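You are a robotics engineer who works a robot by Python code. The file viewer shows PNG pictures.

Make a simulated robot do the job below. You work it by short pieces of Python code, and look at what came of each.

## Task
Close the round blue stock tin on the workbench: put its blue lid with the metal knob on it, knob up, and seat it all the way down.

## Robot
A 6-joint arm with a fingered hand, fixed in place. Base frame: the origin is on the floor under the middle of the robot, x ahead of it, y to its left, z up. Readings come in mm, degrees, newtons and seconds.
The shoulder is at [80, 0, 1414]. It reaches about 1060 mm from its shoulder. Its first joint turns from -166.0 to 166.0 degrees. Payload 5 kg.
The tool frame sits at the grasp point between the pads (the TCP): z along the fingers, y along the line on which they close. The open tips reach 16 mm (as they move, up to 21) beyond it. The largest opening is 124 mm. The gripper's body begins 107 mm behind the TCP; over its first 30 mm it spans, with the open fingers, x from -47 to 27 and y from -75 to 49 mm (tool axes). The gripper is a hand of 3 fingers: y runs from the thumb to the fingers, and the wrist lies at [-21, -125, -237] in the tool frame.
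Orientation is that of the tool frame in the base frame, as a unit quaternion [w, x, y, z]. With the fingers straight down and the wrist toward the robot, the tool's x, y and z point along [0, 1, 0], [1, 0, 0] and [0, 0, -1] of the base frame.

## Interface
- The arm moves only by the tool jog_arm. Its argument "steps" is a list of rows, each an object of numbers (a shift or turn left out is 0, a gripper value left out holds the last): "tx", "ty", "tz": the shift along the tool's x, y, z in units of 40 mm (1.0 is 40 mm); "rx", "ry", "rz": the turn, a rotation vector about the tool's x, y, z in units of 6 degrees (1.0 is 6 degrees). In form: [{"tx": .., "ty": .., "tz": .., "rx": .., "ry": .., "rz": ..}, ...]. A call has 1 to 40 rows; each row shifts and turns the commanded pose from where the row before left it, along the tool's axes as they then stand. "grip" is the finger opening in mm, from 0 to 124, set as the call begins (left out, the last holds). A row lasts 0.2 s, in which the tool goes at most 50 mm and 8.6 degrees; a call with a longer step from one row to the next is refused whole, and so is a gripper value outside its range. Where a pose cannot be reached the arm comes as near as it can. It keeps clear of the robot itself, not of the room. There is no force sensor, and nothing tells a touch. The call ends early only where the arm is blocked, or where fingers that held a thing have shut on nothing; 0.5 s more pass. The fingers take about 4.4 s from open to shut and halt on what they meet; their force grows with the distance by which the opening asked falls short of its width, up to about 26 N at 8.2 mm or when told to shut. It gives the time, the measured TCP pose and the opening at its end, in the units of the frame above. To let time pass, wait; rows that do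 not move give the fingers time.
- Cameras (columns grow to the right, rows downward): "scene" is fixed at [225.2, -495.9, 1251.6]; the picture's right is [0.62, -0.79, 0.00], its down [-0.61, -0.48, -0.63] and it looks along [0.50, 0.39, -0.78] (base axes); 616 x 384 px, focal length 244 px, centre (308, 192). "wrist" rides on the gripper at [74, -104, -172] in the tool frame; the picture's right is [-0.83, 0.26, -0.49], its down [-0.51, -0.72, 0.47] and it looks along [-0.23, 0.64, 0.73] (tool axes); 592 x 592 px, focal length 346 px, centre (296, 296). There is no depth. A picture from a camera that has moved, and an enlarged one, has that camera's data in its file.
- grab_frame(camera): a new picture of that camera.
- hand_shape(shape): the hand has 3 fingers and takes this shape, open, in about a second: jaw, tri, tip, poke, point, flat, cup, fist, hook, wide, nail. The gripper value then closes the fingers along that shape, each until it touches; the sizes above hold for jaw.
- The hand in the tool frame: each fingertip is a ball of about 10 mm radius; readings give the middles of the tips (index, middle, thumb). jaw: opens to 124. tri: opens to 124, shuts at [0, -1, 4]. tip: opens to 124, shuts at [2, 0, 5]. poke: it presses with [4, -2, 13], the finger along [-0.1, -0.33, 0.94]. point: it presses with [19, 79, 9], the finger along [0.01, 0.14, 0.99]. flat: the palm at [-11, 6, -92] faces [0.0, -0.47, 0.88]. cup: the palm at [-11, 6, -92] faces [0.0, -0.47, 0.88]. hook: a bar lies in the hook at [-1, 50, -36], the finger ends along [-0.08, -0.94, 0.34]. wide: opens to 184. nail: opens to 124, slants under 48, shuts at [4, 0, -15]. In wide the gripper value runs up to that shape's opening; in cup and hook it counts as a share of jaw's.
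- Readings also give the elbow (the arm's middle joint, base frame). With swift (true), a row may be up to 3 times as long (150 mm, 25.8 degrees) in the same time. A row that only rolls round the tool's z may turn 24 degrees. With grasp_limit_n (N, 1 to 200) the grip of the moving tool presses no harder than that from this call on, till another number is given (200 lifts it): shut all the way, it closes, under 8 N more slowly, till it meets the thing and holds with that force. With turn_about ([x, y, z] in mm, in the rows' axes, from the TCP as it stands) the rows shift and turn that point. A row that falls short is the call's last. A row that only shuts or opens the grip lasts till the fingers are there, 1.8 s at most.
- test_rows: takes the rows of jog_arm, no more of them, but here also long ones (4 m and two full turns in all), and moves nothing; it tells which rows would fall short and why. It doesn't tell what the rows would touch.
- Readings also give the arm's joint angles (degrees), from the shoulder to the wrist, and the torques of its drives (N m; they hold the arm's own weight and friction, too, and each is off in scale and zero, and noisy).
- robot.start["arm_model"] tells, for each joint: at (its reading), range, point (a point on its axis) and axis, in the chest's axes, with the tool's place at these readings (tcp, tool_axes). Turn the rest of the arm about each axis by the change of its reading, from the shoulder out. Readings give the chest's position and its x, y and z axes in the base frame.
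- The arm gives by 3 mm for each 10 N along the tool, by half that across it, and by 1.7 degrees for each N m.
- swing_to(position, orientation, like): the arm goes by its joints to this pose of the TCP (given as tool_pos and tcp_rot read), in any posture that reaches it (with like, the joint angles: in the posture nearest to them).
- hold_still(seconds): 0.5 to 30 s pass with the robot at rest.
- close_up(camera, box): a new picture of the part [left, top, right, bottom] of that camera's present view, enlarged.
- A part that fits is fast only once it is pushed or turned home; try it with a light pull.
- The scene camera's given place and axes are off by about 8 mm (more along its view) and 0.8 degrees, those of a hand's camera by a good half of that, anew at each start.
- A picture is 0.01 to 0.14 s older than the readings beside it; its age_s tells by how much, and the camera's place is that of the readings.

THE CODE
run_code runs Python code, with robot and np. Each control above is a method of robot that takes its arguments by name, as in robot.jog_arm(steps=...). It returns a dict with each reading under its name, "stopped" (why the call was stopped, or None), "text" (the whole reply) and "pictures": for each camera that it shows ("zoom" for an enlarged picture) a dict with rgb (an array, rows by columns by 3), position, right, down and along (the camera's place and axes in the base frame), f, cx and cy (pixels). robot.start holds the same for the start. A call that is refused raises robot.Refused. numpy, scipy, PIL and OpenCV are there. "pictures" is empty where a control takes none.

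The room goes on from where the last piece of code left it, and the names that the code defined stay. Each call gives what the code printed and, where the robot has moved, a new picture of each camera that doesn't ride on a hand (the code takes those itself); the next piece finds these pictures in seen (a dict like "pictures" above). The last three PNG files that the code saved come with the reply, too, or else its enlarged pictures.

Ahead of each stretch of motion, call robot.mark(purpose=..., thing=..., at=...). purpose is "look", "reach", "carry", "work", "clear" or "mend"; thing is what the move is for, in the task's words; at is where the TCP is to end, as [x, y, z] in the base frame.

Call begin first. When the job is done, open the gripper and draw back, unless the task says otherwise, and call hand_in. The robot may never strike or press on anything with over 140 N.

Request:
begin()

```text
The code runs in /workdir/runs/start0.
t: 0.0
tool_pos: [599.9, -75.2, 959.2]
tcp_rot: [0.0, 0.707, 0.707, 0.001]
gripper_width: 123.7
shape: jaw
fingertips: [[8.7, 71.7, 3.2], [-16.0, 72.6, 4.8], [0.3, -72.4, 2.3]]
joint angles: [13.6, 6.9, 0.0, 120.3, 8.2, -91.0, -10.8]
joint torques: [-0.38, 17.24, 0.39, 10.89, 0.4, 1.29, 0.14]
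elbow: [168.3, -20.6, 1005.8]
chest position: [0.0, 1.0, 1413.1]
chest axes: [[1.0, 0.0, 0.0], [0.0, 1.0, 0.0], [0.0, 0.0, 1.0]]
at 0 s; pictures: scene
```

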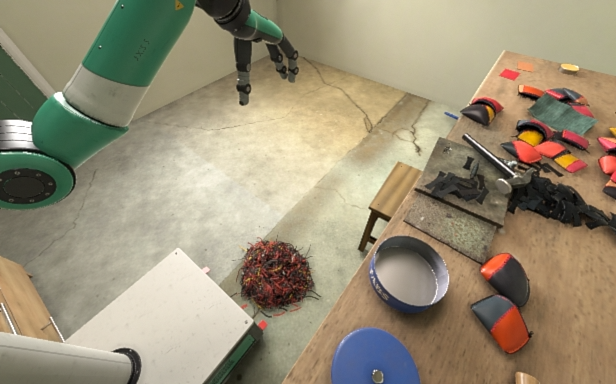

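```python
import numpy as np, json
from PIL import Image
print({k:v for k,v in robot.start.items() if k not in('pictures',)})
p=robot.start['pictures']['scene']
print({k:v for k,v in p.items() if k!='rgb'})
a=robot.close_up(camera='scene',box=[310,220,490,384])
z=a['pictures']['zoom'];print({k:v for k,v in z.items() if k!='rgb'}, z['rgb'].shape)
Image.fromarray(z['rgb']).save('z1.png')
w=robot.grab_frame(camera='wrist')['pictures']['wrist']
print({k:v for k,v in w.items() if k!='rgb'})
Image.fromarray(w['rgb']).save('w0.png')
Image.fromarray(p['rgb']).resize((1232,768),Image.LANCZOS).save('s0.png')
```

```text
{'stopped': None, 'text': 't: 0.0\ntool_pos: [599.9, -75.2, 959.2]\ntcp_rot: [0.0, 0.707, 0.707, 0.001]\ngripper_width: 123.7\nshape: jaw\nfingertips: [[8.7, 71.7, 3.2], [-16.0, 72.6, 4.8], [0.3, -72.4, 2.3]]\njoint angles: [13.6, 6.9, 0.0, 120.3, 8.2, -91.0, -10.8]\njoint torques: [-0.38, 17.24, 0.39, 10.89, 0.4, 1.29, 0.14]\nelbow: [168.3, -20.6, 1005.8]\nchest position: [0.0, 1.0, 1413.1]\nchest axes: [[1.0, 0.0, 0.0], [0.0, 1.0, 0.0], [0.0, 0.0, 1.0]]', 't': 0.0, 'tool_pos': [599.9, -75.2, 959.2], 'tcp_rot': [0.0, 0.707, 0.707, 0.001], 'gripper_width': 123.7, 'shape': 'jaw', 'fingertips': [[8.7, 71.7, 3.2], [-16.0, 72.6, 4.8], [0.3, -72.4, 2.3]], 'joint angles': [13.6, 6.9, 0.0, 120.3, 8.2, -91.0, -10.8], 'joint torques': [-0.38, 17.24, 0.39, 10.89, 0.4, 1.29, 0.14], 'elbow': [168.3, -20.6, 1005.8], 'chest position': [0.0, 1.0, 1413.1], 'chest axes': [[1.0, 0.0, 0.0], [0.0, 1.0, 0.0], [0.0, 0.0, 1.0]], 'arm_model': {'at': [13.65, 6.93, 0.0, 120.34, 8.17, -91.04, -10.82], 'range': [[-164.0, 164.0], [-66.0, 124.0], [0.0, 0.0], [2.0, 147.0], [-164.0, 164.0], [-115.0, 55.0], [-172.0, 172.0]], 'point': [[80.0, 0.0, 106.9], [80.0, 0.0, 0.2], [94.6, -3.5, -123.4], [166.8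, -21.1, -407.0], [281.2, -48.8, -367.2], [474.7, -95.8, -215.7], [516.9, -95.8, -271.6]], 'axis': [[0.0, 0.0, -1.0], [-0.2359, -0.9718, 0.0], [0.0, 0.0, 0.0], [-0.2359, -0.9718, 0.0], [0.7733, -0.1878, 0.6056], [-0.1499, -0.9822, -0.1131], [0.6019, 0.0, -0.7986]], 'slides': [False, False, False, False, False, False, False], 'tcp': [599.6, -74.5, -453.1], 'tool_axes': [[0.0, 1.0, 0.0], [1.0, 0.0, 0.0001], [0.0001, 0.0, -1.0]]}}
{'position': array([ 225.2, -495.9, 1251.6]), 'right': array([ 0.6155, -0.7881,  0.    ]), 'down': array([-0.6121, -0.4781, -0.6299]), 'along': array([ 0.4965,  0.3877, -0.7767]), 'f': 244.3, 'cx': 308.0, 'cy': 192.0, 'age_s': 0.094}
{'position': array([ 225.2, -495.9, 1251.6]), 'right': array([ 0.6155, -0.7881,  0.    ]), 'down': array([-0.6121, -0.4781, -0.6299]), 'along': array([ 0.4965,  0.3877, -0.7767]), 'f': 571.9, 'cx': 92.6, 'cy': -65.6, 'age_s': 0.094} (384, 616, 3)
{'position': array([ 4.955e+02, -9.000e-01,  1.132e+03]), 'right': array([ 0.2624, -0.8302,  0.4918]), 'down': array([-0.7206, -0.5075, -0.4723]), 'along': array([ 0.6417, -0.2305, -0.7315]), 'f': 345.9, 'cx': 296.0, 'cy': 296.0, 'age_s': 0.102}
at 0 s; pictures: z1.png, w0.png, s0.png
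```

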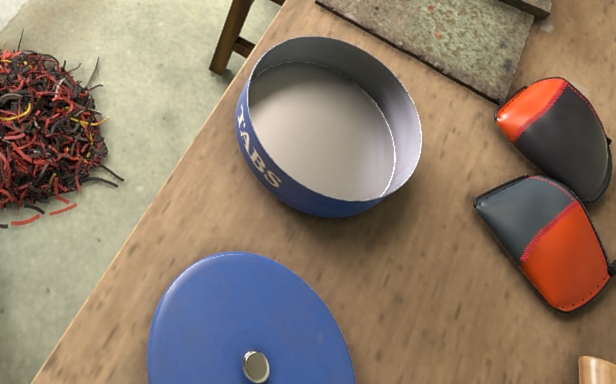

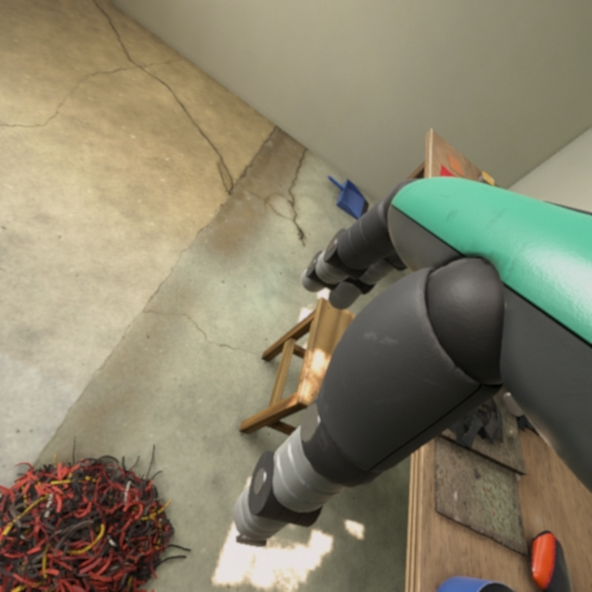

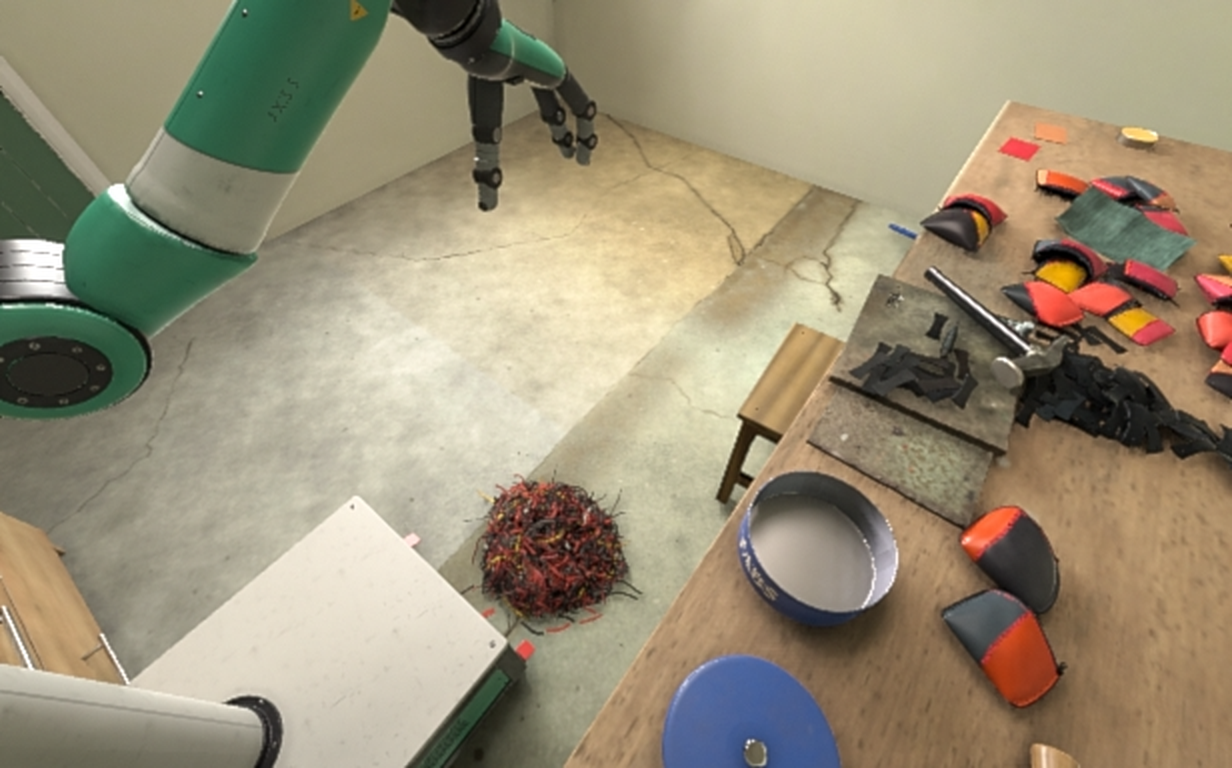

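```python
def ray(p,u,v):
    d=p['along']+p['right']*(u-p['cx'])/p['f']+p['down']*(v-p['cy'])/p['f']
    return np.array(p['position'],float),d/np.linalg.norm(d)
def tri(*obs):
    A=np.zeros((3,3));b=np.zeros(3)
    rs=[ray(*o) for o in obs]
    for o,d in rs:
        M=np.eye(3)-np.outer(d,d);A+=M;b+=M@o
    X=np.linalg.solve(A,b)
    return X,[np.linalg.norm(np.cross(X-o,d)) for o,d in rs]
def onz(p,u,v,z):
    o,d=ray(p,u,v);return o+d*(z-o[2])/d[2]
def proj(p,X):
    X=np.asarray(X,float)-p['position']
    return np.stack([p['cx']+p['f']*(X@p['right'])/(X@p['along']),p['cy']+p['f']*(X@p['down'])/(X@p['along'])],-1)
S0=p;W0=w
print(tri((S0,504,50),(W0,431,129)))
print(tri((S0,403.5,221),(W0,437,509)))
print(tri((S0,482,263),(W0,528,556)))
print(tri((S0,502,226),(W0,524,474)))
def zoom(cam,box,name):
    z=robot.close_up(camera=cam,box=box)['pictures']['zoom']
    Image.fromarray(z['rgb']).save(name);return z
Zt=zoom('scene',[350,228,478,320],'zt.png')
Zl=zoom('scene',[322,318,428,384],'zl.png')
Zw=zoom('wrist',[392,392,592,592],'zw.png')
for z in (Zt,Zl,Zw):print(z['f'],z['cx'],z['cy'],z['rgb'].shape)
```

```text
(array([2081.89310537, -450.10652955,  682.35541038]), [np.float64(2.8169847759853113), np.float64(2.816984775985824)])
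(array([ 662.82914288, -480.11694129,  687.14956826]), [np.float64(2.3338779226217152), np.float64(2.3338779226219715)])
(array([ 656.84459517, -674.29095478,  698.88834201]), [np.float64(3.488710341330756), np.float64(3.4887103413310467)])
(array([ 790.42787834, -687.32198705,  704.7979143 ]), [np.float64(2.943245251893277), np.float64(2.9432452518932575)])
1019.5 -134.4 -150.3 (384, 616, 3)
1419.4 -81.4 -731.8 (384, 616, 3)
1023.9 -284.2 -284.2 (592, 592, 3)
at 0 s; pictures: zt.png, zl.png, zw.png
```

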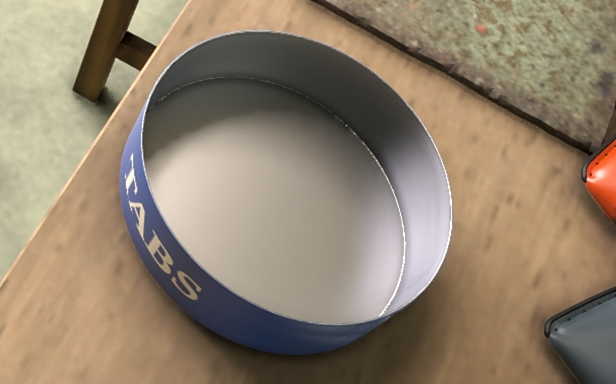

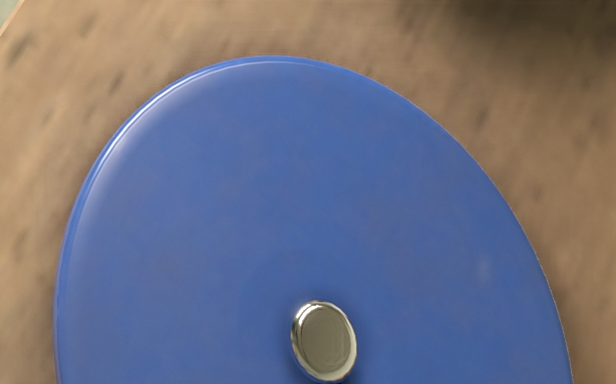

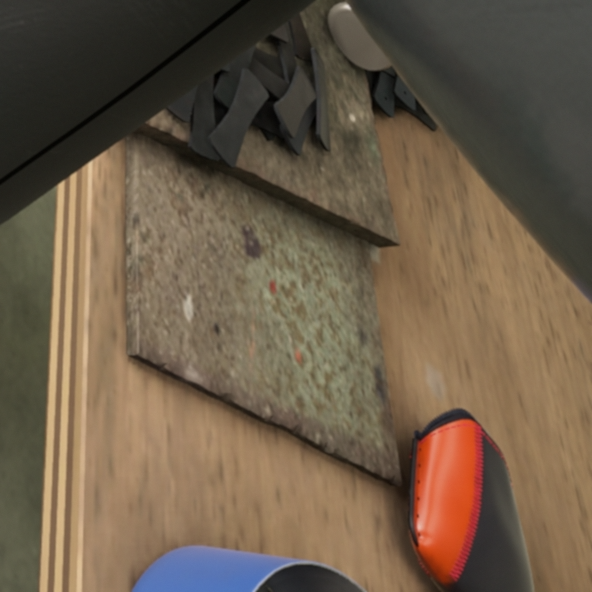

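```python
from scipy.optimize import least_squares
def circ(p,pts,z):
    P=np.array([onz(p,u,v,z)[:2] for u,v in pts])
    r=least_squares(lambda c:np.linalg.norm(P-c[:2],axis=1)-c[2],[*P.mean(0),50])
    return r.x.round(1),np.abs(r.fun).max().round(1)
rim=[(249,31),(200,44),(165,72),(146,110),(142,150),(152,198),(185,254),(240,300),(300,322),(350,325),(385,316),(425,287),(448,240),(452,200),(439,150),(400,96),(350,58),(300,37)]
bot=[(157,104),(190,85),(230,77),(280,85),(320,103),(360,138),(390,182),(405,230),(402,275),(386,310)]
obot=[(120,180),(126,230),(150,272),(200,325),(260,350),(300,355),(340,347)]
lid=[(56,380),(54,310),(65,230),(100,152),(160,92),(220,62),(275,55),(340,66),(420,106),(490,175),(540,260),(572,380)]
knob=[(315,300),(296,312),(291,335),(302,368),(330,382),(351,370),(357,345),(345,314)]
for z in (685,700,715,730,745,760):
    print(z,'rim',circ(Zt,rim,z),'bot',circ(Zt,bot,z),'obot',circ(Zt,obot,z),'\n   lid',circ(Zl,lid,z),'knob',circ(Zl,knob,z))
print(onz(S0,283,384,687),onz(S0,403,200,687))
```

```text
685 rim (array([ 554.8, -548.7,   85.9]), np.float64(1.2)) bot (array([ 524.3, -544. ,   76. ]), np.float64(0.6)) obot (array([ 521. , -543. ,   76.6]), np.float64(0.8)) 
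   lid (array([ 316.8, -582.9,   81.8]), np.float64(0.8)) knob (array([ 320.1, -585.6,   10.5]), np.float64(0.2))
700 rim (array([ 546.1, -547.3,   83.7]), np.float64(1.2)) bot (array([ 516.4, -542.7,   73.9]), np.float64(0.6)) obot (array([ 513.2, -541.8,   74.6]), np.float64(0.8)) 
   lid (array([ 314.4, -580.6,   79.6]), np.float64(0.8)) knob (array([ 317.6, -583.3,   10.2]), np.float64(0.2))
715 rim (array([ 537.4, -545.9,   81.4]), np.float64(1.2)) bot (array([ 508.5, -541.4,   71.9]), np.float64(0.6)) obot (array([ 505.3, -540.6,   72.6]), np.float64(0.7)) 
   lid (array([ 311.9, -578.3,   77.5]), np.float64(0.8)) knob (array([ 315.1, -580.9,    9.9]), np.float64(0.2))
730 rim (array([ 528.7, -544.5,   79.1]), np.float64(1.1)) bot (array([ 500.6, -540.2,   69.9]), np.float64(0.6)) obot (array([ 497.5, -539.3,   70.6]), np.float64(0.7)) 
   lid (array([ 309.5, -576. ,   75.3]), np.float64(0.8)) knob (array([ 312.6, -578.5,    9.6]), np.float64(0.2))
745 rim (array([ 519.9, -543.1,   76.8]), np.float64(1.1)) bot (array([ 492.6, -538.9,   67.9]), np.float64(0.6)) obot (array([ 489.7, -538.1,   68.5]), np.float64(0.7)) 
   lid (array([ 307.1, -573.7,   73.1]), np.float64(0.7)) knob (array([ 310.1, -576.1,    9.4]), np.float64(0.2))
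760 rim (array([ 511.2, -541.7,   74.6]), np.float64(1.1)) bot (array([ 484.7, -537.6,   65.9]), np.float64(0.5)) obot (array([ 481.8, -536.8,   66.5]), np.float64(0.7)) 
   lid (array([ 304.7, -571.4,   71. ]), np.float64(0.7)) knob (array([ 307.5, -573.8,    9.1]), np.float64(0.2))
[ 204.09123631 -454.78934362  687.        ] [ 732.07142325 -449.46287195  687.        ]
at 0 s; pictures: none, as the robot has not moved
```

```python
from scipy.spatial.transform import Rotation as Rot, Slerp
def Rq(q): return Rot.from_quat([q[1],q[2],q[3],q[0]]).as_matrix()
R0=np.array([[0,1,0],[1,0,0],[0,0,-1.]]).T
def Ryaw(a): return Rot.from_euler('z',a,degrees=True).as_matrix()@R0
am=robot.start['arm_model'];ch=np.array(robot.start['chest position'])
def fk(q):
    R=np.eye(3);t=np.zeros(3);pts=[];axs=[]
    for i in range(7):
        ax=np.array(am['axis'][i]);pt=np.array(am['point'][i])
        pts.append(R@pt+t+ch);axs.append(R@ax)
        Ri=Rot.from_rotvec(ax*np.radians(q[i]-am['at'][i])).as_matrix()
        t=t+R@(pt-Ri@pt);R=R@Ri
    return R@np.array(am['tcp'])+t+ch,R@np.array(am['tool_axes']).T,np.array(pts),np.array(axs)
def ik(P,R,q0):
    def f(q):
        p,r,_,_=fk(q);return np.r_[p-P,500*Rot.from_matrix(r@R.T).as_rotvec(),q[2]]
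    s=least_squares(f,q0);return s.x,np.abs(s.fun).max()
for P in ([314,-580,715],[314,-580,820],[521,-543,820],[521,-543,745]):
    for y in (-60,-75,-90,-105):
        q,e=ik(np.array(P),Ryaw(y),[60,20,0,80,0,-60,0])
        print(P,y,q.round(0),round(e,2),fk(q)[2][3].round(0),fk(q)[2][5].round(0))
cmdP=np.array(robot.start['tool_pos']);cmdR=R0.copy()
def rows_for(poses,P=None,R=None):
    P=cmdP if P is None else P;R=cmdR if R is None else R
    rows=[]
    for p_,r_ in poses:
        t=R.T@(p_-P)/40;r=np.degrees(Rot.from_matrix(R.T@r_).as_rotvec())/6
        rows.append(dict(zip(['tx','ty','tz','rx','ry','rz'],map(float,np.r_[t,r]))));P,R=p_,r_
    return rows
def line(P1,R1,n,ease=True):
    P1=np.array(P1,float);sl=Slerp([0,1],Rot.from_matrix([cmdR,R1]))
    s=np.arange(1,n+1)/n
    if ease: s=0.5*s+0.5*(3*s*s-2*s**3)
    s=np.clip(s,0,1)
    return [(cmdP+(P1-cmdP)*k,sl(k).as_matrix()) for k in s]
def go(poses,**kw):
    global cmdP,cmdR,last
    last=robot.jog_arm(steps=rows_for(poses),**kw)
    cmdP,cmdR=poses[-1]
    print(last['text']);print('stopped',last['stopped'],'cmd',cmdP.round(1))
    return last
print(robot.test_rows(steps=rows_for(line([385,-455,850],Ryaw(-75),14)))['text'])
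```

```text
[314, -580, 715] -60 [ 72.  15.  -0.  71.  10. -49. -16.] 0.0 [ 123. -136. 1022.] [ 233. -483.  952.]
[314, -580, 715] -75 [ 69.  14.  -0.  72.  -5. -49.   8.] 0.0 [ 129. -126. 1019.] [ 261. -465.  952.]
[314, -580, 715] -90 [ 65.  14.  -0.  71. -19. -53.  32.] 0.0 [ 139. -125. 1020.] [ 293. -455.  952.]
[314, -580, 715] -105 [ 62.  16.  -0.  68. -29. -59.  53.] 0.0 [ 153. -135. 1026.] [ 326. -454.  952.]
[314, -580, 820] -60 [ 72.  14.   0.  88.   8. -66. -13.] 0.0 [ 122. -131. 1020.] [ 233. -483. 1057.]
[314, -580, 820] -75 [ 69.  13.  -0.  89.  -4. -66.   7.] 0.0 [ 128. -122. 1018.] [ 261. -465. 1057.]
[314, -580, 820] -90 [ 65.  13.   0.  89. -16. -69.  26.] 0.0 [ 137. -122. 1019.] [ 293. -455. 1057.]
[314, -580, 820] -105 [ 62.  15.   0.  86. -25. -74.  44.] 0.0 [ 151. -130. 1024.] [ 326. -454. 1057.]
[521, -543, 820] -60 [ 51.  24.   0.  74.  -6. -61.  10.] 0.0 [ 208. -158. 1050.] [ 440. -446. 1057.]
[521, -543, 820] -75 [ 48.  25.   0.  72. -18. -64.  30.] 0.0 [ 220. -154. 1052.] [ 468. -428. 1057.]
[521, -543, 820] -90 [ 45.  27.   0.  69. -27. -70.  49.] 0.0 [ 238. -157. 1061.] [ 500. -418. 1057.]
[521, -543, 820] -105 [ 43.  31.   0.  62. -33. -76.  65.] 0.0 [ 261. -166. 1077.] [ 533. -417. 1057.]
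[521, -543, 745] -60 [ 51.  25.  -0.  60.  -7. -49.  12.] 0.0 [ 212. -163. 1053.] [ 440. -446.  982.]
[521, -543, 745] -75 [ 48.  26.  -0.  59. -20. -53.  35.] 0.0 [ 225. -159. 1057.] [ 468. -428.  982.]
[521, -543, 745] -90 [ 45.  29.   0.  54. -30. -59.  55.] 0.0 [ 245. -164. 1068.] [ 500. -418.  982.]
[521, -543, 745] -105 [ 43.  33.   0.  46. -36. -65.  74.] 0.0 [ 272. -176. 1089.] [ 533. -417.  982.]
every row is in reach
fingertips at the last pose, as now bent (base frame): [[412.0, -520.0, 847.0], [388.0, -528.0, 846.0], [366.0, -385.0, 849.0]]
at 0 s; pictures: scene
```

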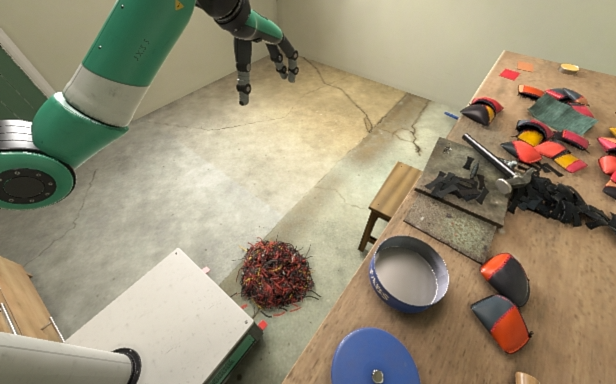

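```python
Rs=Rq(robot.start['tcp_rot']);Ps=np.array(robot.start['tool_pos'])
camT={k:Rs.T@W0[k] for k in('right','down','along')};camT['position']=Rs.T@(W0['position']-Ps)
print(camT)
def wcam(P,R):
    d={k:R@camT[k] for k in('right','down','along')};d['position']=np.array(P)+R@camT['position'];d.update(f=345.9,cx=296,cy=296);return d
for P,y in (([420,-390,850],-55),([400,-428,835],-60),([385,-455,820],-65),([350,-520,800],-70),([330,-550,790],-75),([314,-580,770],-75),([314,-580,750],-75)):
    c=wcam(P,Ryaw(y));print(P,y,proj(c,[[314,-580,718],[521,-543,743]]).round(0).tolist())
```

```text
{'right': array([-0.82950382,  0.26309618, -0.49260213]), 'down': array([-0.5081668, -0.7212668,  0.470562 ]), 'along': array([-0.23153506,  0.64066494,  0.73208015]), 'position': array([  74.54444288, -104.15555712, -172.84222851])}
[420, -390, 850] -55 [[402.0, 411.0], [299.0, 266.0]]
[400, -428, 835] -60 [[380.0, 396.0], [260.0, 247.0]]
[385, -455, 820] -65 [[365.0, 383.0], [225.0, 232.0]]
[350, -520, 800] -70 [[319.0, 383.0], [129.0, 213.0]]
[330, -550, 790] -75 [[289.0, 383.0], [51.0, 207.0]]
[314, -580, 770] -75 [[266.0, 391.0], [-23.0, 184.0]]
[314, -580, 750] -75 [[279.0, 383.0], [-30.0, 157.0]]
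at 0 s; pictures: none, as the robot has not moved
```

```python
robot.mark(purpose='reach',thing='blue lid with the metal knob',at=[332,-548,795])
go(line([332,-548,795],Ryaw(-72),16),grip=90)
W1=robot.grab_frame(camera='wrist')['pictures']['wrist'];Image.fromarray(W1['rgb']).save('w1.png')
print({k:v for k,v in W1.items() if k!='rgb'})
```

```text
t: 3.7
tool_pos: [330.5, -548.9, 796.6]
tcp_rot: [-0.001, 0.988, 0.156, 0.001]
gripper_width: 90.4
shape: jaw
fingertips: [[8.6, 54.2, 5.3], [-14.9, 54.3, 5.3], [0.7, -54.6, 3.5]]
joint angles: [66.3, 9.6, 0.0, 90.3, -3.8, -63.1, 6.4]
joint torques: [-0.86, 19.25, 0.38, 12.3, 0.01, 1.37, 0.17]
elbow: [119.1, -98.7, 1011.2]
joints allow a turn about the tool's z of: [130.0, -120.0]
chest position: [0.0, 0.9, 1413.1]
chest axes: [[1.0, 0.0, 0.0], [0.0, 1.0, 0.0001], [0.0, -0.0001, 1.0]]
stopped None cmd [ 332. -548.  795.]
{'position': array([ 369.1, -428. ,  968.7]), 'right': array([-0.7095, -0.5056,  0.4909]), 'down': array([-0.7043,  0.5314, -0.4706]), 'along': array([-0.0229, -0.6797, -0.7332]), 'f': 345.9, 'cx': 296.0, 'cy': 296.0, 'age_s': 0.106}
at 4 s; pictures: scene, w1.png
```

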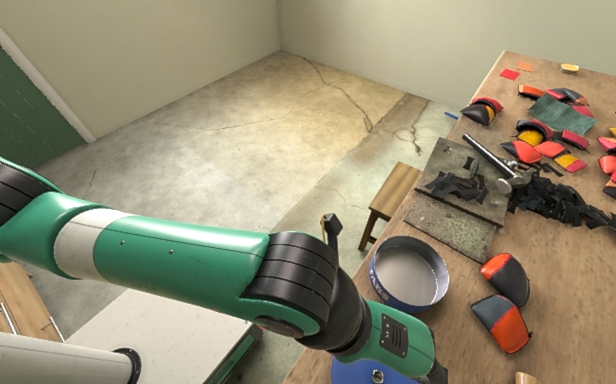

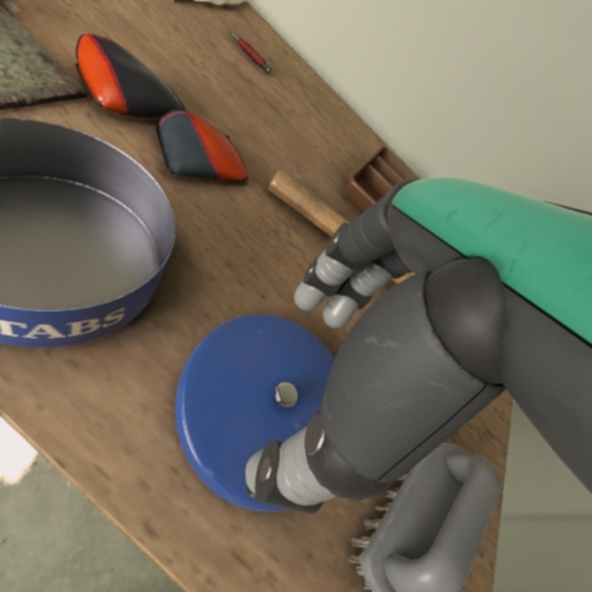

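```python
L1=last
W1l=zoom('wrist',[160,305,375,520],'w1l.png')
W1k=zoom('wrist',[246,355,326,435],'w1k.png')
W1t=zoom('wrist',[0,110,245,355],'w1t.png')
for z in (W1l,W1k,W1t):print(z['f'],z['cx'],z['cy'],z['position'])
```

```text
952.5 374.5 -24.8 [ 369.1 -428.   968.7]
2559.7 370.0 -436.6 [ 369.1 -428.   968.7]
835.8 715.2 449.4 [ 369.1 -428.   968.7]
at 4 s; pictures: w1l.png, w1k.png, w1t.png
```

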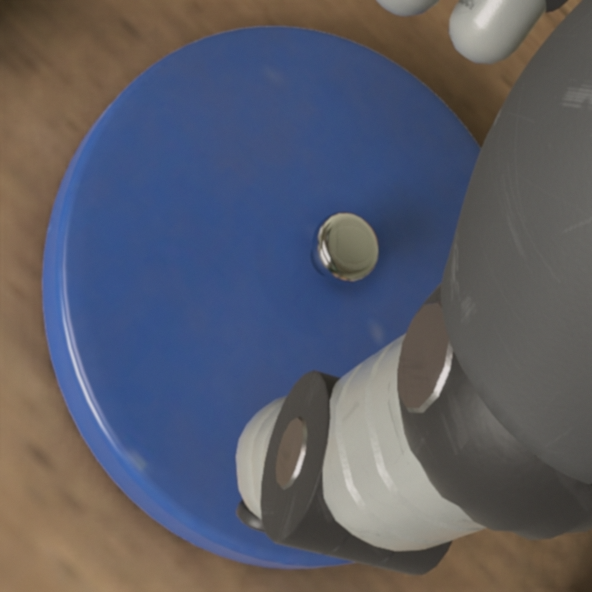

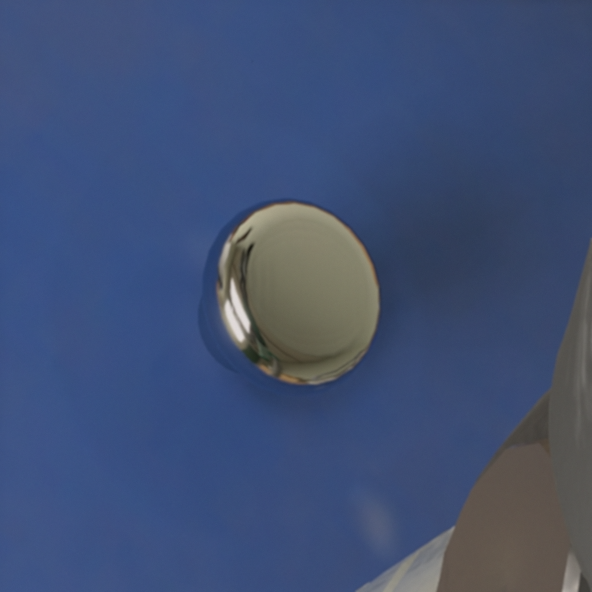

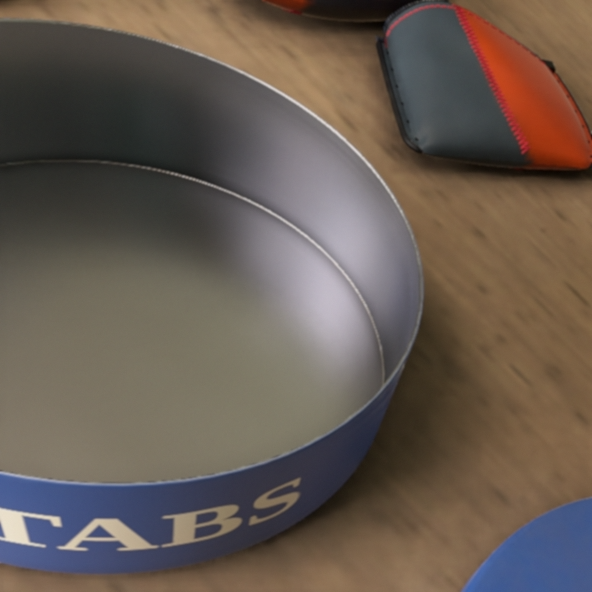

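```python
rimW=[(0,20),(60,23),(130,35),(200,55),(270,86),(340,137),(390,193),(416,247),(423,295),(414,340),(386,385),(340,425),(280,457),(210,476),(130,484),(60,482),(0,474)]
botW=[(0,164),(60,160),(130,166),(190,178),(250,201),(310,239),(355,287),(378,335),(384,375)]
obotW=[(0,565),(60,573),(120,574),(190,564),(260,542),(320,507),(360,465)]
lidW=[(80,150),(110,105),(160,60),(220,33),(275,26),(330,34),(390,60),(440,98),(478,143)]
lidbW=[(44,260),(44,310),(55,370),(80,435),(125,495),(180,538),(240,562),(295,569),(340,565)]
knobW=[(287,200),(325,210),(358,240),(377,280),(380,310),(370,348),(345,375),(308,386),(265,377),(230,345),(215,295),(222,250),(250,212)]
for z in (670,685,700,715,730,745,760):
    print(z,'rim',circ(W1t,rimW,z),'bot',circ(W1t,botW,z),'obot',circ(W1t,obotW,z),'\n   lid',circ(W1l,lidW,z),'lidb',circ(W1l,lidbW,z),'knob',circ(W1k,knobW,z))
print(tri((Zl,323,340),(W1k,308,286)))
tips=np.array(L1['fingertips'])@Rq(L1['tcp_rot']).T+L1['tool_pos']
print(proj(W1,tips))
W1f=zoom('wrist',[280,240,380,340],'w1f.png');print(proj(W1f,tips), W1f['f']*10/np.linalg.norm(tips-W1['position'],axis=1))
tips0=np.array(robot.start['fingertips'])@Rs.T+Ps
print(proj(S0,tips0))
Image.fromarray(S0['rgb']).crop((210,20,320,120)).resize((880,800),Image.BICUBIC).save('s0f.png')
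print((proj(S0,tips0)-[210,20])*8)
S1c=zoom('scene',[300,200,380,260],'s1c.png');print(proj(S1c,W1['position']))
```

```text
670 rim (array([ 575.6, -573.3,  106.2]), np.float64(1.0)) bot (array([ 533.8, -543.2,   84.3]), np.float64(0.7)) obot (array([ 535.8, -544.3,   87.6]), np.float64(0.2)) 
   lid (array([ 303.6, -590.3,   91.5]), np.float64(0.2)) lidb (array([ 307.4, -582.9,   86.1]), np.float64(0.3)) knob (array([ 300.1, -602.3,   12.4]), np.float64(0.5))
685 rim (array([ 565.2, -566. ,  100.8]), np.float64(0.9)) bot (array([ 525.5, -537.4,   80.1]), np.float64(0.6)) obot (array([ 527.4, -538.5,   83.2]), np.float64(0.2)) 
   lid (array([ 306.9, -582.1,   86.9]), np.float64(0.2)) lidb (array([ 310.5, -575.1,   81.8]), np.float64(0.3)) knob (array([ 303.5, -593.6,   11.8]), np.float64(0.4))
700 rim (array([ 554.8, -558.7,   95.5]), np.float64(0.9)) bot (array([ 517.2, -531.6,   75.8]), np.float64(0.6)) obot (array([ 519.1, -532.6,   78.8]), np.float64(0.2)) 
   lid (array([ 310.2, -574. ,   82.3]), np.float64(0.1)) lidb (array([ 313.6, -567.3,   77.5]), np.float64(0.2)) knob (array([ 307. , -584.8,   11.1]), np.float64(0.4))
715 rim (array([ 544.5, -551.4,   90.2]), np.float64(0.8)) bot (array([ 508.9, -525.8,   71.6]), np.float64(0.6)) obot (array([ 510.7, -526.8,   74.4]), np.float64(0.2)) 
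   lid (array([ 313.5, -565.8,   77.7]), np.float64(0.1)) lidb (array([ 316.7, -559.5,   73.1]), np.float64(0.2)) knob (array([ 310.5, -576. ,   10.5]), np.float64(0.4))
730 rim (array([ 534.1, -544.1,   84.8]), np.float64(0.8)) bot (array([ 500.7, -520.1,   67.4]), np.float64(0.5)) obot (array([ 502.3, -521. ,   70. ]), np.float64(0.2)) 
   lid (array([ 316.8, -557.7,   73.1]), np.float64(0.1)) lidb (array([ 319.8, -551.8,   68.8]), np.float64(0.2)) knob (array([ 313.9, -567.3,    9.9]), np.float64(0.4))
745 rim (array([ 523.7, -536.8,   79.5]), np.float64(0.7)) bot (array([ 492.4, -514.3,   63.1]), np.float64(0.5)) obot (array([ 493.9, -515.1,   65.6]), np.float64(0.2)) 
   lid (array([ 320.1, -549.5,   68.5]), np.float64(0.1)) lidb (array([ 322.9, -544. ,   64.5]), np.float64(0.2)) knob (array([ 317.4, -558.5,    9.3]), np.float64(0.3))
760 rim (array([ 513.4, -529.5,   74.2]), np.float64(0.7)) bot (array([ 484.1, -508.5,   58.9]), np.float64(0.5)) obot (array([ 485.6, -509.3,   61.2]), np.float64(0.1)) 
   lid (array([ 323.3, -541.4,   63.9]), np.float64(0.1)) lidb (array([ 326. , -536.2,   60.2]), np.float64(0.2)) knob (array([ 320.9, -549.8,    8.6]), np.float64(0.3))
(array([ 312.4701263 , -578.28746376,  717.54464163]), [np.float64(2.844262907740664), np.float64(2.8442629077403496)])
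[[307.90087236 300.13810012]
 [334.50136003 316.35408399]
 [271.40741987 461.71240942]]
[[ 165.15564159  355.99841407]
 [ 322.63606552  452.00041396]
 [ -50.89319339 1312.55195725]] [ 83.2437552   80.82589723 104.3320109 ]
[[282.82269214  76.3355745 ]
 [290.51899279  79.76675468]
 [242.35123215 101.61857056]]
[[582.58153711 450.684596  ]
 [644.15194236 478.13403747]
 [258.80985723 652.94856448]]
[275.80929761 232.66038426]
at 4 s; pictures: w1f.png, s0f.png, s1c.png
```

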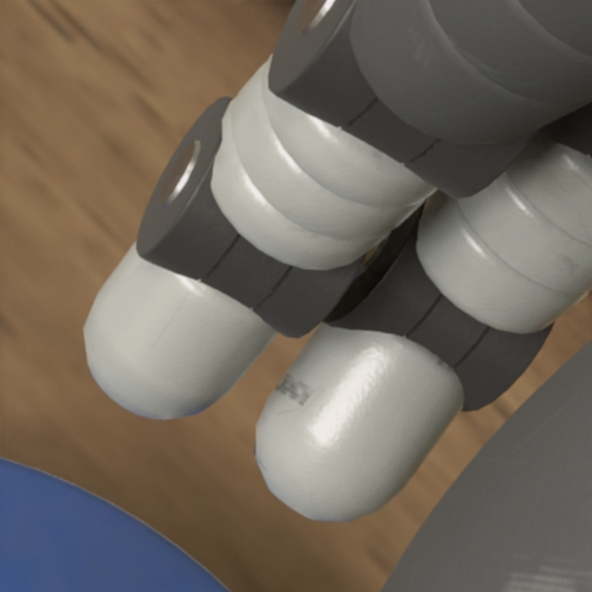

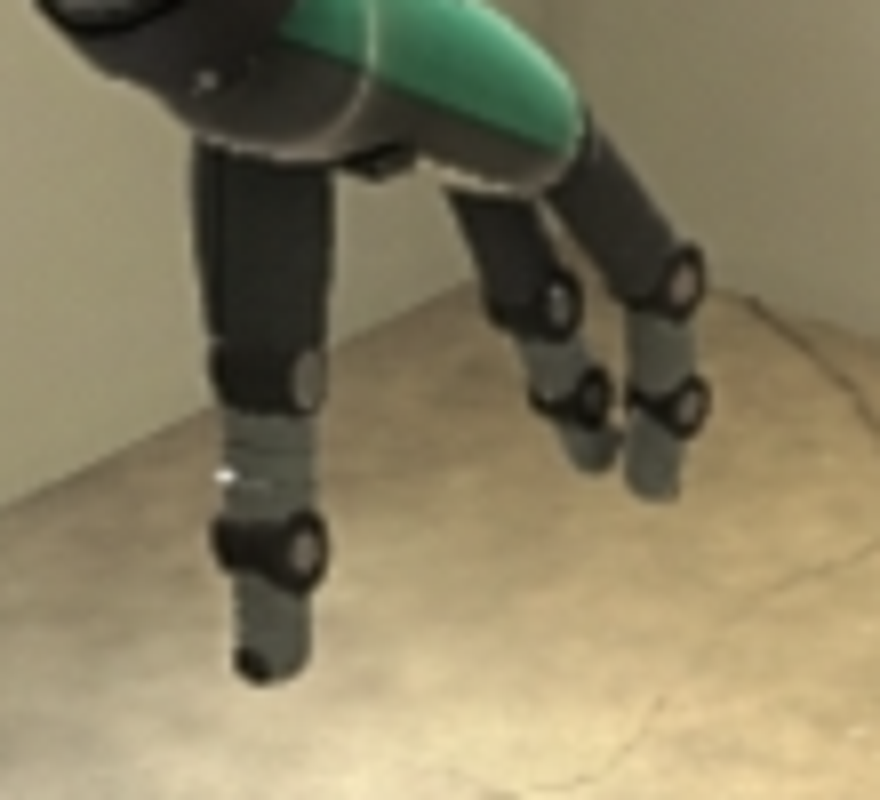

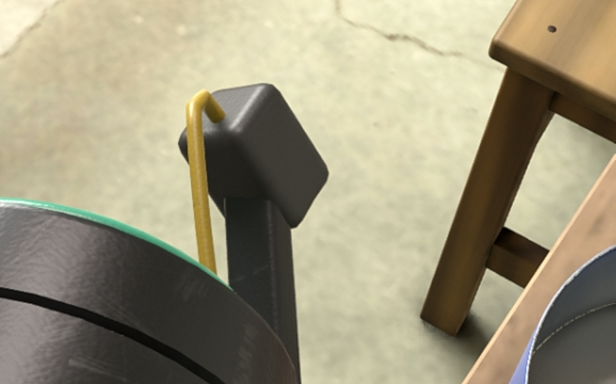

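```python
import cv2
def mosaic(cam,box,k):
    W,H=(616,384) if cam=='scene' else (592,592)
    base=robot.grab_frame(camera=cam)['pictures'][cam]
    out=np.zeros((H*k,W*k,3),np.uint8);tw,th=W//k,H//k
    for i in range(k):
        for j in range(k):
            b=[i*tw,j*th,(i+1)*tw,(j+1)*th]
            if b[2]<=box[0] or b[0]>=box[2] or b[3]<=box[1] or b[1]>=box[3]:continue
            z=robot.close_up(camera=cam,box=b)['pictures']['zoom']
            out[j*H:(j+1)*H,i*W:(i+1)*W]=z['rgb']
    d=dict(base);d.update(rgb=out,f=z['f'],cx=base['cx']*k,cy=base['cy']*k);print(z['f']/base['f'],z['cx'],z['cy'])
    return d
SM1=mosaic('scene',[308,0,616,384],4);WM1=mosaic('wrist',[0,0,592,592],4)
def rect(p,z,x0,x1,y0,y1,s=1.0):
    xs=np.arange(x0,x1,1/s);ys=np.arange(y1,y0,-1/s)
    X,Y=np.meshgrid(xs,ys);uv=proj(p,np.stack([X,Y,np.full_like(X,z)],-1)).astype(np.float32)-0.5
    return cv2.remap(p['rgb'],uv[...,0],uv[...,1],cv2.INTER_LINEAR)
B=(150,900,-1050,-420)
Image.fromarray(np.hstack([rect(SM1,692,*B),rect(WM1,692,*B)])).save('r1.png')
Image.fromarray(rect(Zw,692,*B)).save('r0.png')
```

```text
3.9991813344248874 -616.0 -384.0
4.0 -592.0 -592.0
at 4 s; pictures: r1.png, r0.png
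```

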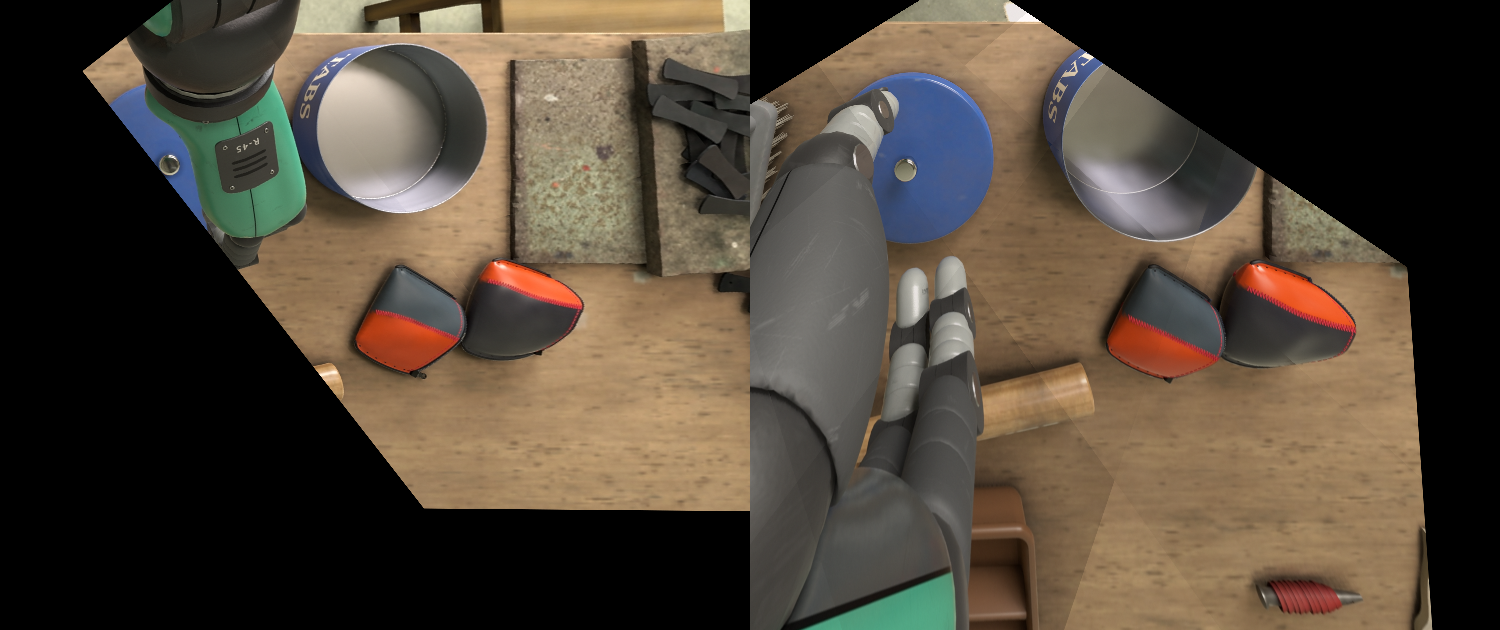

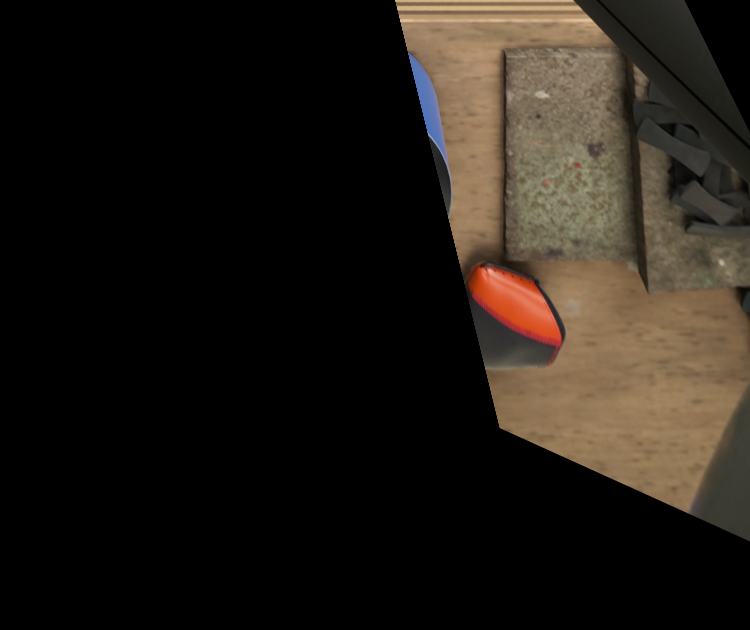

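```python
Z1=a['pictures']['zoom']
def prep(im):
    g=cv2.cvtColor(im,cv2.COLOR_RGB2GRAY).astype(np.float32)
    hsv=cv2.cvtColor(cv2.GaussianBlur(im,(0,0),1),cv2.COLOR_RGB2HSV)
    m=(hsv[...,0]>9)&(hsv[...,0]<22)&(hsv[...,1]>70)&(hsv[...,1]<160)&(hsv[...,2]>50)
    g=np.log(g+5);return cv2.GaussianBlur(g,(0,0),1.0)-cv2.GaussianBlur(g,(0,0),3.5),cv2.erode(m.astype(np.uint8),np.ones((9,9)))
def match(pa,pb,z=692,B=(150,900,-1050,-420),h=16,sr=22,thr=0.72,step=16):
    A,ma=prep(rect(pa,z,*B));Bb,mb=prep(rect(pb,z,*B));out=[]
    for y in range(h+sr,A.shape[0]-h-sr,step):
        for x in range(h+sr,A.shape[1]-h-sr,step):
            if ma[y-h:y+h+1,x-h:x+h+1].min()==0:continue
            r=cv2.matchTemplate(Bb[y-h-sr:y+h+sr+1,x-h-sr:x+h+sr+1],A[y-h:y+h+1,x-h:x+h+1],cv2.TM_CCOEFF_NORMED)
            j,i=np.unravel_index(r.argmax(),r.shape)
            if r[j,i]<thr or not(0<i<2*sr and 0<j<2*sr):continue
            if mb[y+j-sr-h:y+j-sr+h+1,x+i-sr-h:x+i-sr+h+1].min()==0:continue
            dx=i-sr+0.5*(r[j,i-1]-r[j,i+1])/(r[j,i-1]-2*r[j,i]+r[j,i+1]);dy=j-sr+0.5*(r[j-1,i]-r[j+1,i])/(r[j-1,i]-2*r[j,i]+r[j+1,i])
            Pa=np.array([B[0]+x,B[3]-y,z]);Pb=Pa+[dx,-dy,0]
            out.append((proj(pa,Pa),proj(pb,Pb),Pa,Pb-Pa,r[j,i]))
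    if len(out)>6:
        H,inl=cv2.estimateAffine2D(np.float32([o[2][:2] for o in out]),np.float32([(o[2]+o[3])[:2] for o in out]),ransacReprojThreshold=1.8)
        out=[o for o,k in zip(out,inl.ravel()) if k]
    return out
for p_ in (S0,Z1,Zt,Zl,SM1):p_['id']='S'
for p_ in (W0,Zw):p_['id']=0
for p_ in (W1,W1l,W1k,W1t,W1f,WM1):p_['id']=1
M=[]
for pa,pb in ((SM1,WM1),(Z1,WM1),(SM1,Zw),(WM1,Zw)):
    m=match(pa,pb);M.append((pa,pb,m));print(len(m))
    for o in m[::max(1,len(m)//8)]:print('  ',o[2],o[3].round(1),round(float(o[4]),2))
```

```text
111
   [ 460 -666  692] [0.9 6.4 0. ] 0.94
   [ 492 -714  692] [1.3 5.4 0. ] 0.94
   [ 716 -810  692] [5.4 3.2 0. ] 0.94
   [ 668 -826  692] [4.6 3.  0. ] 0.98
   [ 636 -842  692] [3.9 2.8 0. ] 0.97
   [ 604 -858  692] [3.3 2.5 0. ] 0.96
   [ 588 -874  692] [2.9 2.4 0. ] 0.95
   [ 588 -890  692] [3. 2. 0.] 0.98
   [ 684 -906  692] [4.8 1.6 0. ] 0.73
41
   [ 300 -474  692] [-0.4  9.8  0. ] 0.74
   [ 380 -474  692] [-0.6 10.1  0. ] 0.87
   [ 412 -490  692] [0.1 9.8 0. ] 0.96
   [ 428 -634  692] [0.3 7.  0. ] 0.96
   [ 412 -666  692] [-0.2  6.5  0. ] 0.95
   [ 428 -682  692] [0.3 6.2 0. ] 0.97
   [ 444 -698  692] [0.8 5.9 0. ] 0.99
   [ 460 -714  692] [0.9 5.8 0. ] 0.97
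   [ 476 -746  692] [1.1 5.  0. ] 0.96
89
   [ 636 -634  692] [-6.5 11.8  0. ] 0.96
   [ 764 -762  692] [-6.2 12.2  0. ] 0.98
   [ 812 -778  692] [-6.3 12.4  0. ] 0.95
   [ 860 -794  692] [-6.4 12.6  0. ] 0.95
   [ 700 -826  692] [-6.4 12.2  0. ] 0.97
   [ 684 -842  692] [-5.8 12.4  0. ] 0.91
   [ 860 -842  692] [-6.4 12.8  0. ] 0.97
   [ 748 -874  692] [-5.6 13.   0. ] 0.73
   [ 828 -906  692] [-6.8 13.2  0. ] 0.96
30
   [ 780 -730  692] [-12.7   7.6   0. ] 0.94
   [ 780 -778  692] [-12.9   8.7   0. ] 0.94
   [ 748 -810  692] [-12.3   9.4   0. ] 0.93
   [ 684 -826  692] [-11.3   9.1   0. ] 0.97
   [ 732 -826  692] [-12.    9.6   0. ] 0.92
   [ 780 -826  692] [-12.7   9.7   0. ] 0.96
   [ 732 -842  692] [-11.9  10.    0. ] 0.97
   [ 780 -842  692] [-12.8  10.3   0. ] 0.93
   [ 764 -858  692] [-12.8  10.7   0. ] 0.94
   [ 780 -874  692] [-13.   10.9   0. ] 0.95
at 4 s; pictures: none, as the robot has not moved
```

```python
from scipy.ndimage import map_coordinates, gaussian_filter
POSE={0:(Ps,Rs),1:(np.array(L1['tool_pos']),Rq(L1['tcp_rot']))}
def circ3(c,z,r,th): return np.stack([c[0]+r*np.cos(th),c[1]+r*np.sin(th),np.full_like(th,z)],-1)
def refine(p,pts,z,n=40,w=3.5):
    P=np.array([onz(p,u,v,z)[:2] for u,v in pts])
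    c=least_squares(lambda c:np.linalg.norm(P-c[:2],axis=1)-c[2],[*P.mean(0),50]).x
    an=np.unwrap(np.arctan2(P[:,1]-c[1],P[:,0]-c[0]));th=np.linspace(an[0],an[-1],n)
    im=gaussian_filter(p['rgb'].astype(float),(0.8,0.8,0));out=[]
    for t in th:
        q=proj(p,circ3(c,z,c[2],np.array([t,t+1e-3])));tg=(q[1]-q[0]);tg/=np.linalg.norm(tg);nn=np.array([tg[1],-tg[0]])
        if min(q[0])<5 or q[0][0]>im.shape[1]-5 or q[0][1]>im.shape[0]-5:continue
        s=np.arange(-w,w+.01,.25);pr=0
        for k in(-2,-1,0,1,2):
            uv=q[0]+s[:,None]*nn+k*tg-0.5
            pr=pr+np.stack([map_coordinates(im[...,ch_],[uv[:,1],uv[:,0]],order=3,prefilter=False) for ch_ in range(3)],-1)
        g=np.linalg.norm(np.gradient(pr,axis=0),axis=1)**3
        out.append(q[0]+nn*(g@s)/g.sum())
    return np.array(out)
CIR=[('rim',Zt,refine(Zt,rim,745)),('bot',Zt,refine(Zt,bot,692,20)),('obot',Zt,refine(Zt,obot,690,20)),('lid',Zl,refine(Zl,lid[6:],705,20)),('knob',Zl,np.array(knob,float)),
     ('rim',W1t,refine(W1t,rimW,745)),('bot',W1t,refine(W1t,botW,692,20)),('obot',W1t,refine(W1t,obotW,690,20)),('lid',W1l,refine(W1l,lidW[1:],705,20)),('lidb',W1l,refine(W1l,lidbW,692,20)),('knob',W1k,np.array(knobW,float))]
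PTS=[[(S0,504,50),(W0,431,129)],[(S0,359.5,250),(W0,241,431)],[(S0,369.5,132),(W0,230,194)],[(S0,419,152.5),(W0,304,241)]]
def adj(p,v):
    d=dict(p)
    if p['id']=='S':
        Rm=Rot.from_rotvec(np.radians(v['sr'])).as_matrix();d['position']=p['position']+v['st']
    else:
        P,R=POSE[p['id']];Re=Rot.from_rotvec(np.radians(v['pr%d'%p['id']])).as_matrix()
        Rm=Re@Rot.from_rotvec(R@np.radians(v['wr'])).as_matrix();d['position']=P+v['pt%d'%p['id']]+Re@(p['position']-P+R@v['wt'])
    for k in('right','down','along'):d[k]=Rm@p[k]
    return d
def onzv(p,uv,z):
    uv=np.asarray(uv,float);d=p['along']+np.outer((uv[:,0]-p['cx'])/p['f'],p['right'])+np.outer((uv[:,1]-p['cy'])/p['f'],p['down'])
    return p['position']+d*((z-p['position'][2])/d[:,2])[:,None]
def geom(v):
    zt=v['zt'][0]
    return dict(rim=(v['tin'],zt+v['th'][0],v['tr'][0]),bot=(v['tin'],zt+v['bh'][0],v['tr'][0]-v['bd'][0]),obot=(v['tin'],zt+v['oh'][0],v['tr'][0]+0.4),
      lid=(v['lid'],zt+v['lh'][0],v['lr'][0]-v['ld'][0]),lidb=(v['lid'],zt,v['lr'][0]),knob=(v['lid'],zt+v['kh'][0],v['kr'][0]))
EXTRA=[]
def resid(v):
    r=[v['st']/7,v['sr']/0.6,v['wt']/3.5,v['wr']/0.35,(v['bh']-1.5)/1,(v['bd']-0.6)/0.5,(v['oh']-0.3)/0.4,(v['ld']-0.3)/0.7]
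    for i in POSE:r+=[v['pt%d'%i]/0.4,v['pr%d'%i]/0.1]
    for pa,pb,m in M:
        A=onzv(adj(pa,v),[o[0] for o in m],v['zt'][0]);Bq=onzv(adj(pb,v),[o[1] for o in m],v['zt'][0])
        r.append(((A-Bq)[:,:2]/0.6).ravel())
    g=geom(v)
    for nm,p_,uv in CIR:
        c,z,rad=g[nm];r.append((np.linalg.norm(onzv(adj(p_,v),uv,z)[:,:2]-c,axis=1)-rad)/0.6)
    for ob in PTS:
        oo=[(adj(p_,v),u,vv) for p_,u,vv in ob];X,_=tri(*oo)
        for p_,u,vv in oo:r.append((proj(p_,X)-[u,vv])/0.8)
    r.append((proj(adj(S0,v),tips0)-(np.array([[592,445],[653,474],[272,648]])/8+[210,20])).ravel()/0.9)
    r.append((proj(adj(W1f,v),tips[:2])-np.array([[163,340],[333,443]])).ravel()/10)
    for f in EXTRA:r+=f(v)
    return r
V=dict(st=np.zeros(3),sr=np.zeros(3),wt=np.zeros(3),wr=np.zeros(3),zt=[690.],tin=[521,-540.],th=[57.],tr=[77.],bh=[1.5],bd=[.5],oh=[.3],lid=[313,-575.],lh=[14.],lr=[79.],ld=[.3],kh=[30.],kr=[10.])
def solve():
    global V
    for i in POSE:V.setdefault('pt%d'%i,np.zeros(3));V.setdefault('pr%d'%i,np.zeros(3))
    ks=list(V);ix=np.cumsum([0]+[len(V[k]) for k in ks])
    un=lambda x:{k:x[ix[i]:ix[i+1]] for i,k in enumerate(ks)}
    s=least_squares(lambda x:np.concatenate(resid(un(x))),np.concatenate([V[k] for k in ks]),loss='soft_l1',f_scale=2)
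    V=un(s.x);sd=un(np.sqrt(np.diag(np.linalg.pinv(s.jac.T@s.jac))))
    for k in ks:print(k,V[k].round(2),'+-',sd[k].round(2))
    print([round(float(np.sqrt(np.mean(x**2))),2) for x in resid(V)])
solve()
```

```text
st [-2.8   2.09  3.  ] +- [0.77 1.94 1.2 ]
sr [-0.07  0.37 -0.02] +- [0.1  0.08 0.12]
wt [-3.5   6.89  9.77] +- [0.77 1.27 1.28]
wr [ 0.02 -0.29  0.  ] +- [0.09 0.08 0.11]
zt [680.58] +- [2.28]
tin [ 517.84 -542.63] +- [1.05 1.63]
th [58.78] +- [0.42]
tr [77.47] +- [0.34]
bh [3.55] +- [0.47]
bd [0.91] +- [0.24]
oh [0.78] +- [0.38]
lid [ 309.47 -580.3 ] +- [0.77 1.76]
lh [14.54] +- [0.67]
lr [80.23] +- [0.46]
ld [0.26] +- [0.3]
kh [31.26] +- [0.59]
kr [10.17] +- [0.14]
pt0 [ 0.08 -0.07 -0.03] +- [0.4  0.4  0.39]
pr0 [-0.06 -0.   -0.01] +- [0.08 0.08 0.08]
pt1 [ 0.02  0.02 -0.04] +- [0.4  0.39 0.39]
pr1 [ 0.02 -0.03  0.01] +- [0.08 0.08 0.08]
[0.38, 0.37, 2.05, 0.48, 2.05, 0.62, 1.19, 0.06, 0.16, 0.33, 0.08, 0.21, 0.25, 0.33, 0.25, 0.21, 0.34, 0.52, 0.56, 0.12, 0.38, 0.56, 0.26, 0.18, 0.24, 0.27, 0.34, 0.12, 0.09, 0.15, 0.29, 0.03, 0.03, 0.16, 0.25, 0.39, 0.25]
at 4 s; pictures: none, as the robot has not moved
```

```python
Rg=Ryaw(-75)
Pg=np.array([310,-579.5,750])-Rg@np.array([-3.7,1.9,0])
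robot.mark(purpose='reach',thing='blue lid with the metal knob',at=Pg.round(1).tolist())
L2=go(line(Pg,Rg,7),grip=52)
W2=robot.grab_frame(camera='wrist')['pictures']['wrist'];Image.fromarray(W2['rgb']).save('w2.png')
WM2=mosaic('wrist',[0,0,592,592],4)
W2l=zoom('wrist',[120,250,400,530],'w2l.png')
W2k=zoom('wrist',[240,310,360,430],'w2k.png')
print(W2['position'],W2k['position'])
```

```text
t: 5.6
tool_pos: [314.2, -576.6, 751.5]
tcp_rot: [-0.002, 0.991, 0.13, 0.0]
gripper_width: 51.6
shape: jaw
fingertips: [[8.0, 34.5, 5.4], [-14.9, 35.6, 4.7], [0.3, -37.1, 3.9]]
joint angles: [68.6, 12.2, 0.0, 79.8, -4.7, -55.3, 7.9]
joint torques: [-0.04, 20.44, 0.47, 12.19, 0.07, 1.41, 0.07]
elbow: [122.7, -119.7, 1015.7]
joints allow a turn about the tool's z of: [100.0, -100.0]
chest position: [0.0, 1.0, 1413.1]
chest axes: [[1.0, 0.0, 0.0], [0.0, 1.0, 0.0], [0.0, 0.0, 1.0]]
stopped None cmd [ 313.1 -576.7  750. ]
4.0 -592.0 -592.0
[ 358.4 -457.1  922.9] [ 358.4 -457.1  922.9]
at 6 s; pictures: scene, w2.png, w2l.png, w2k.png
```

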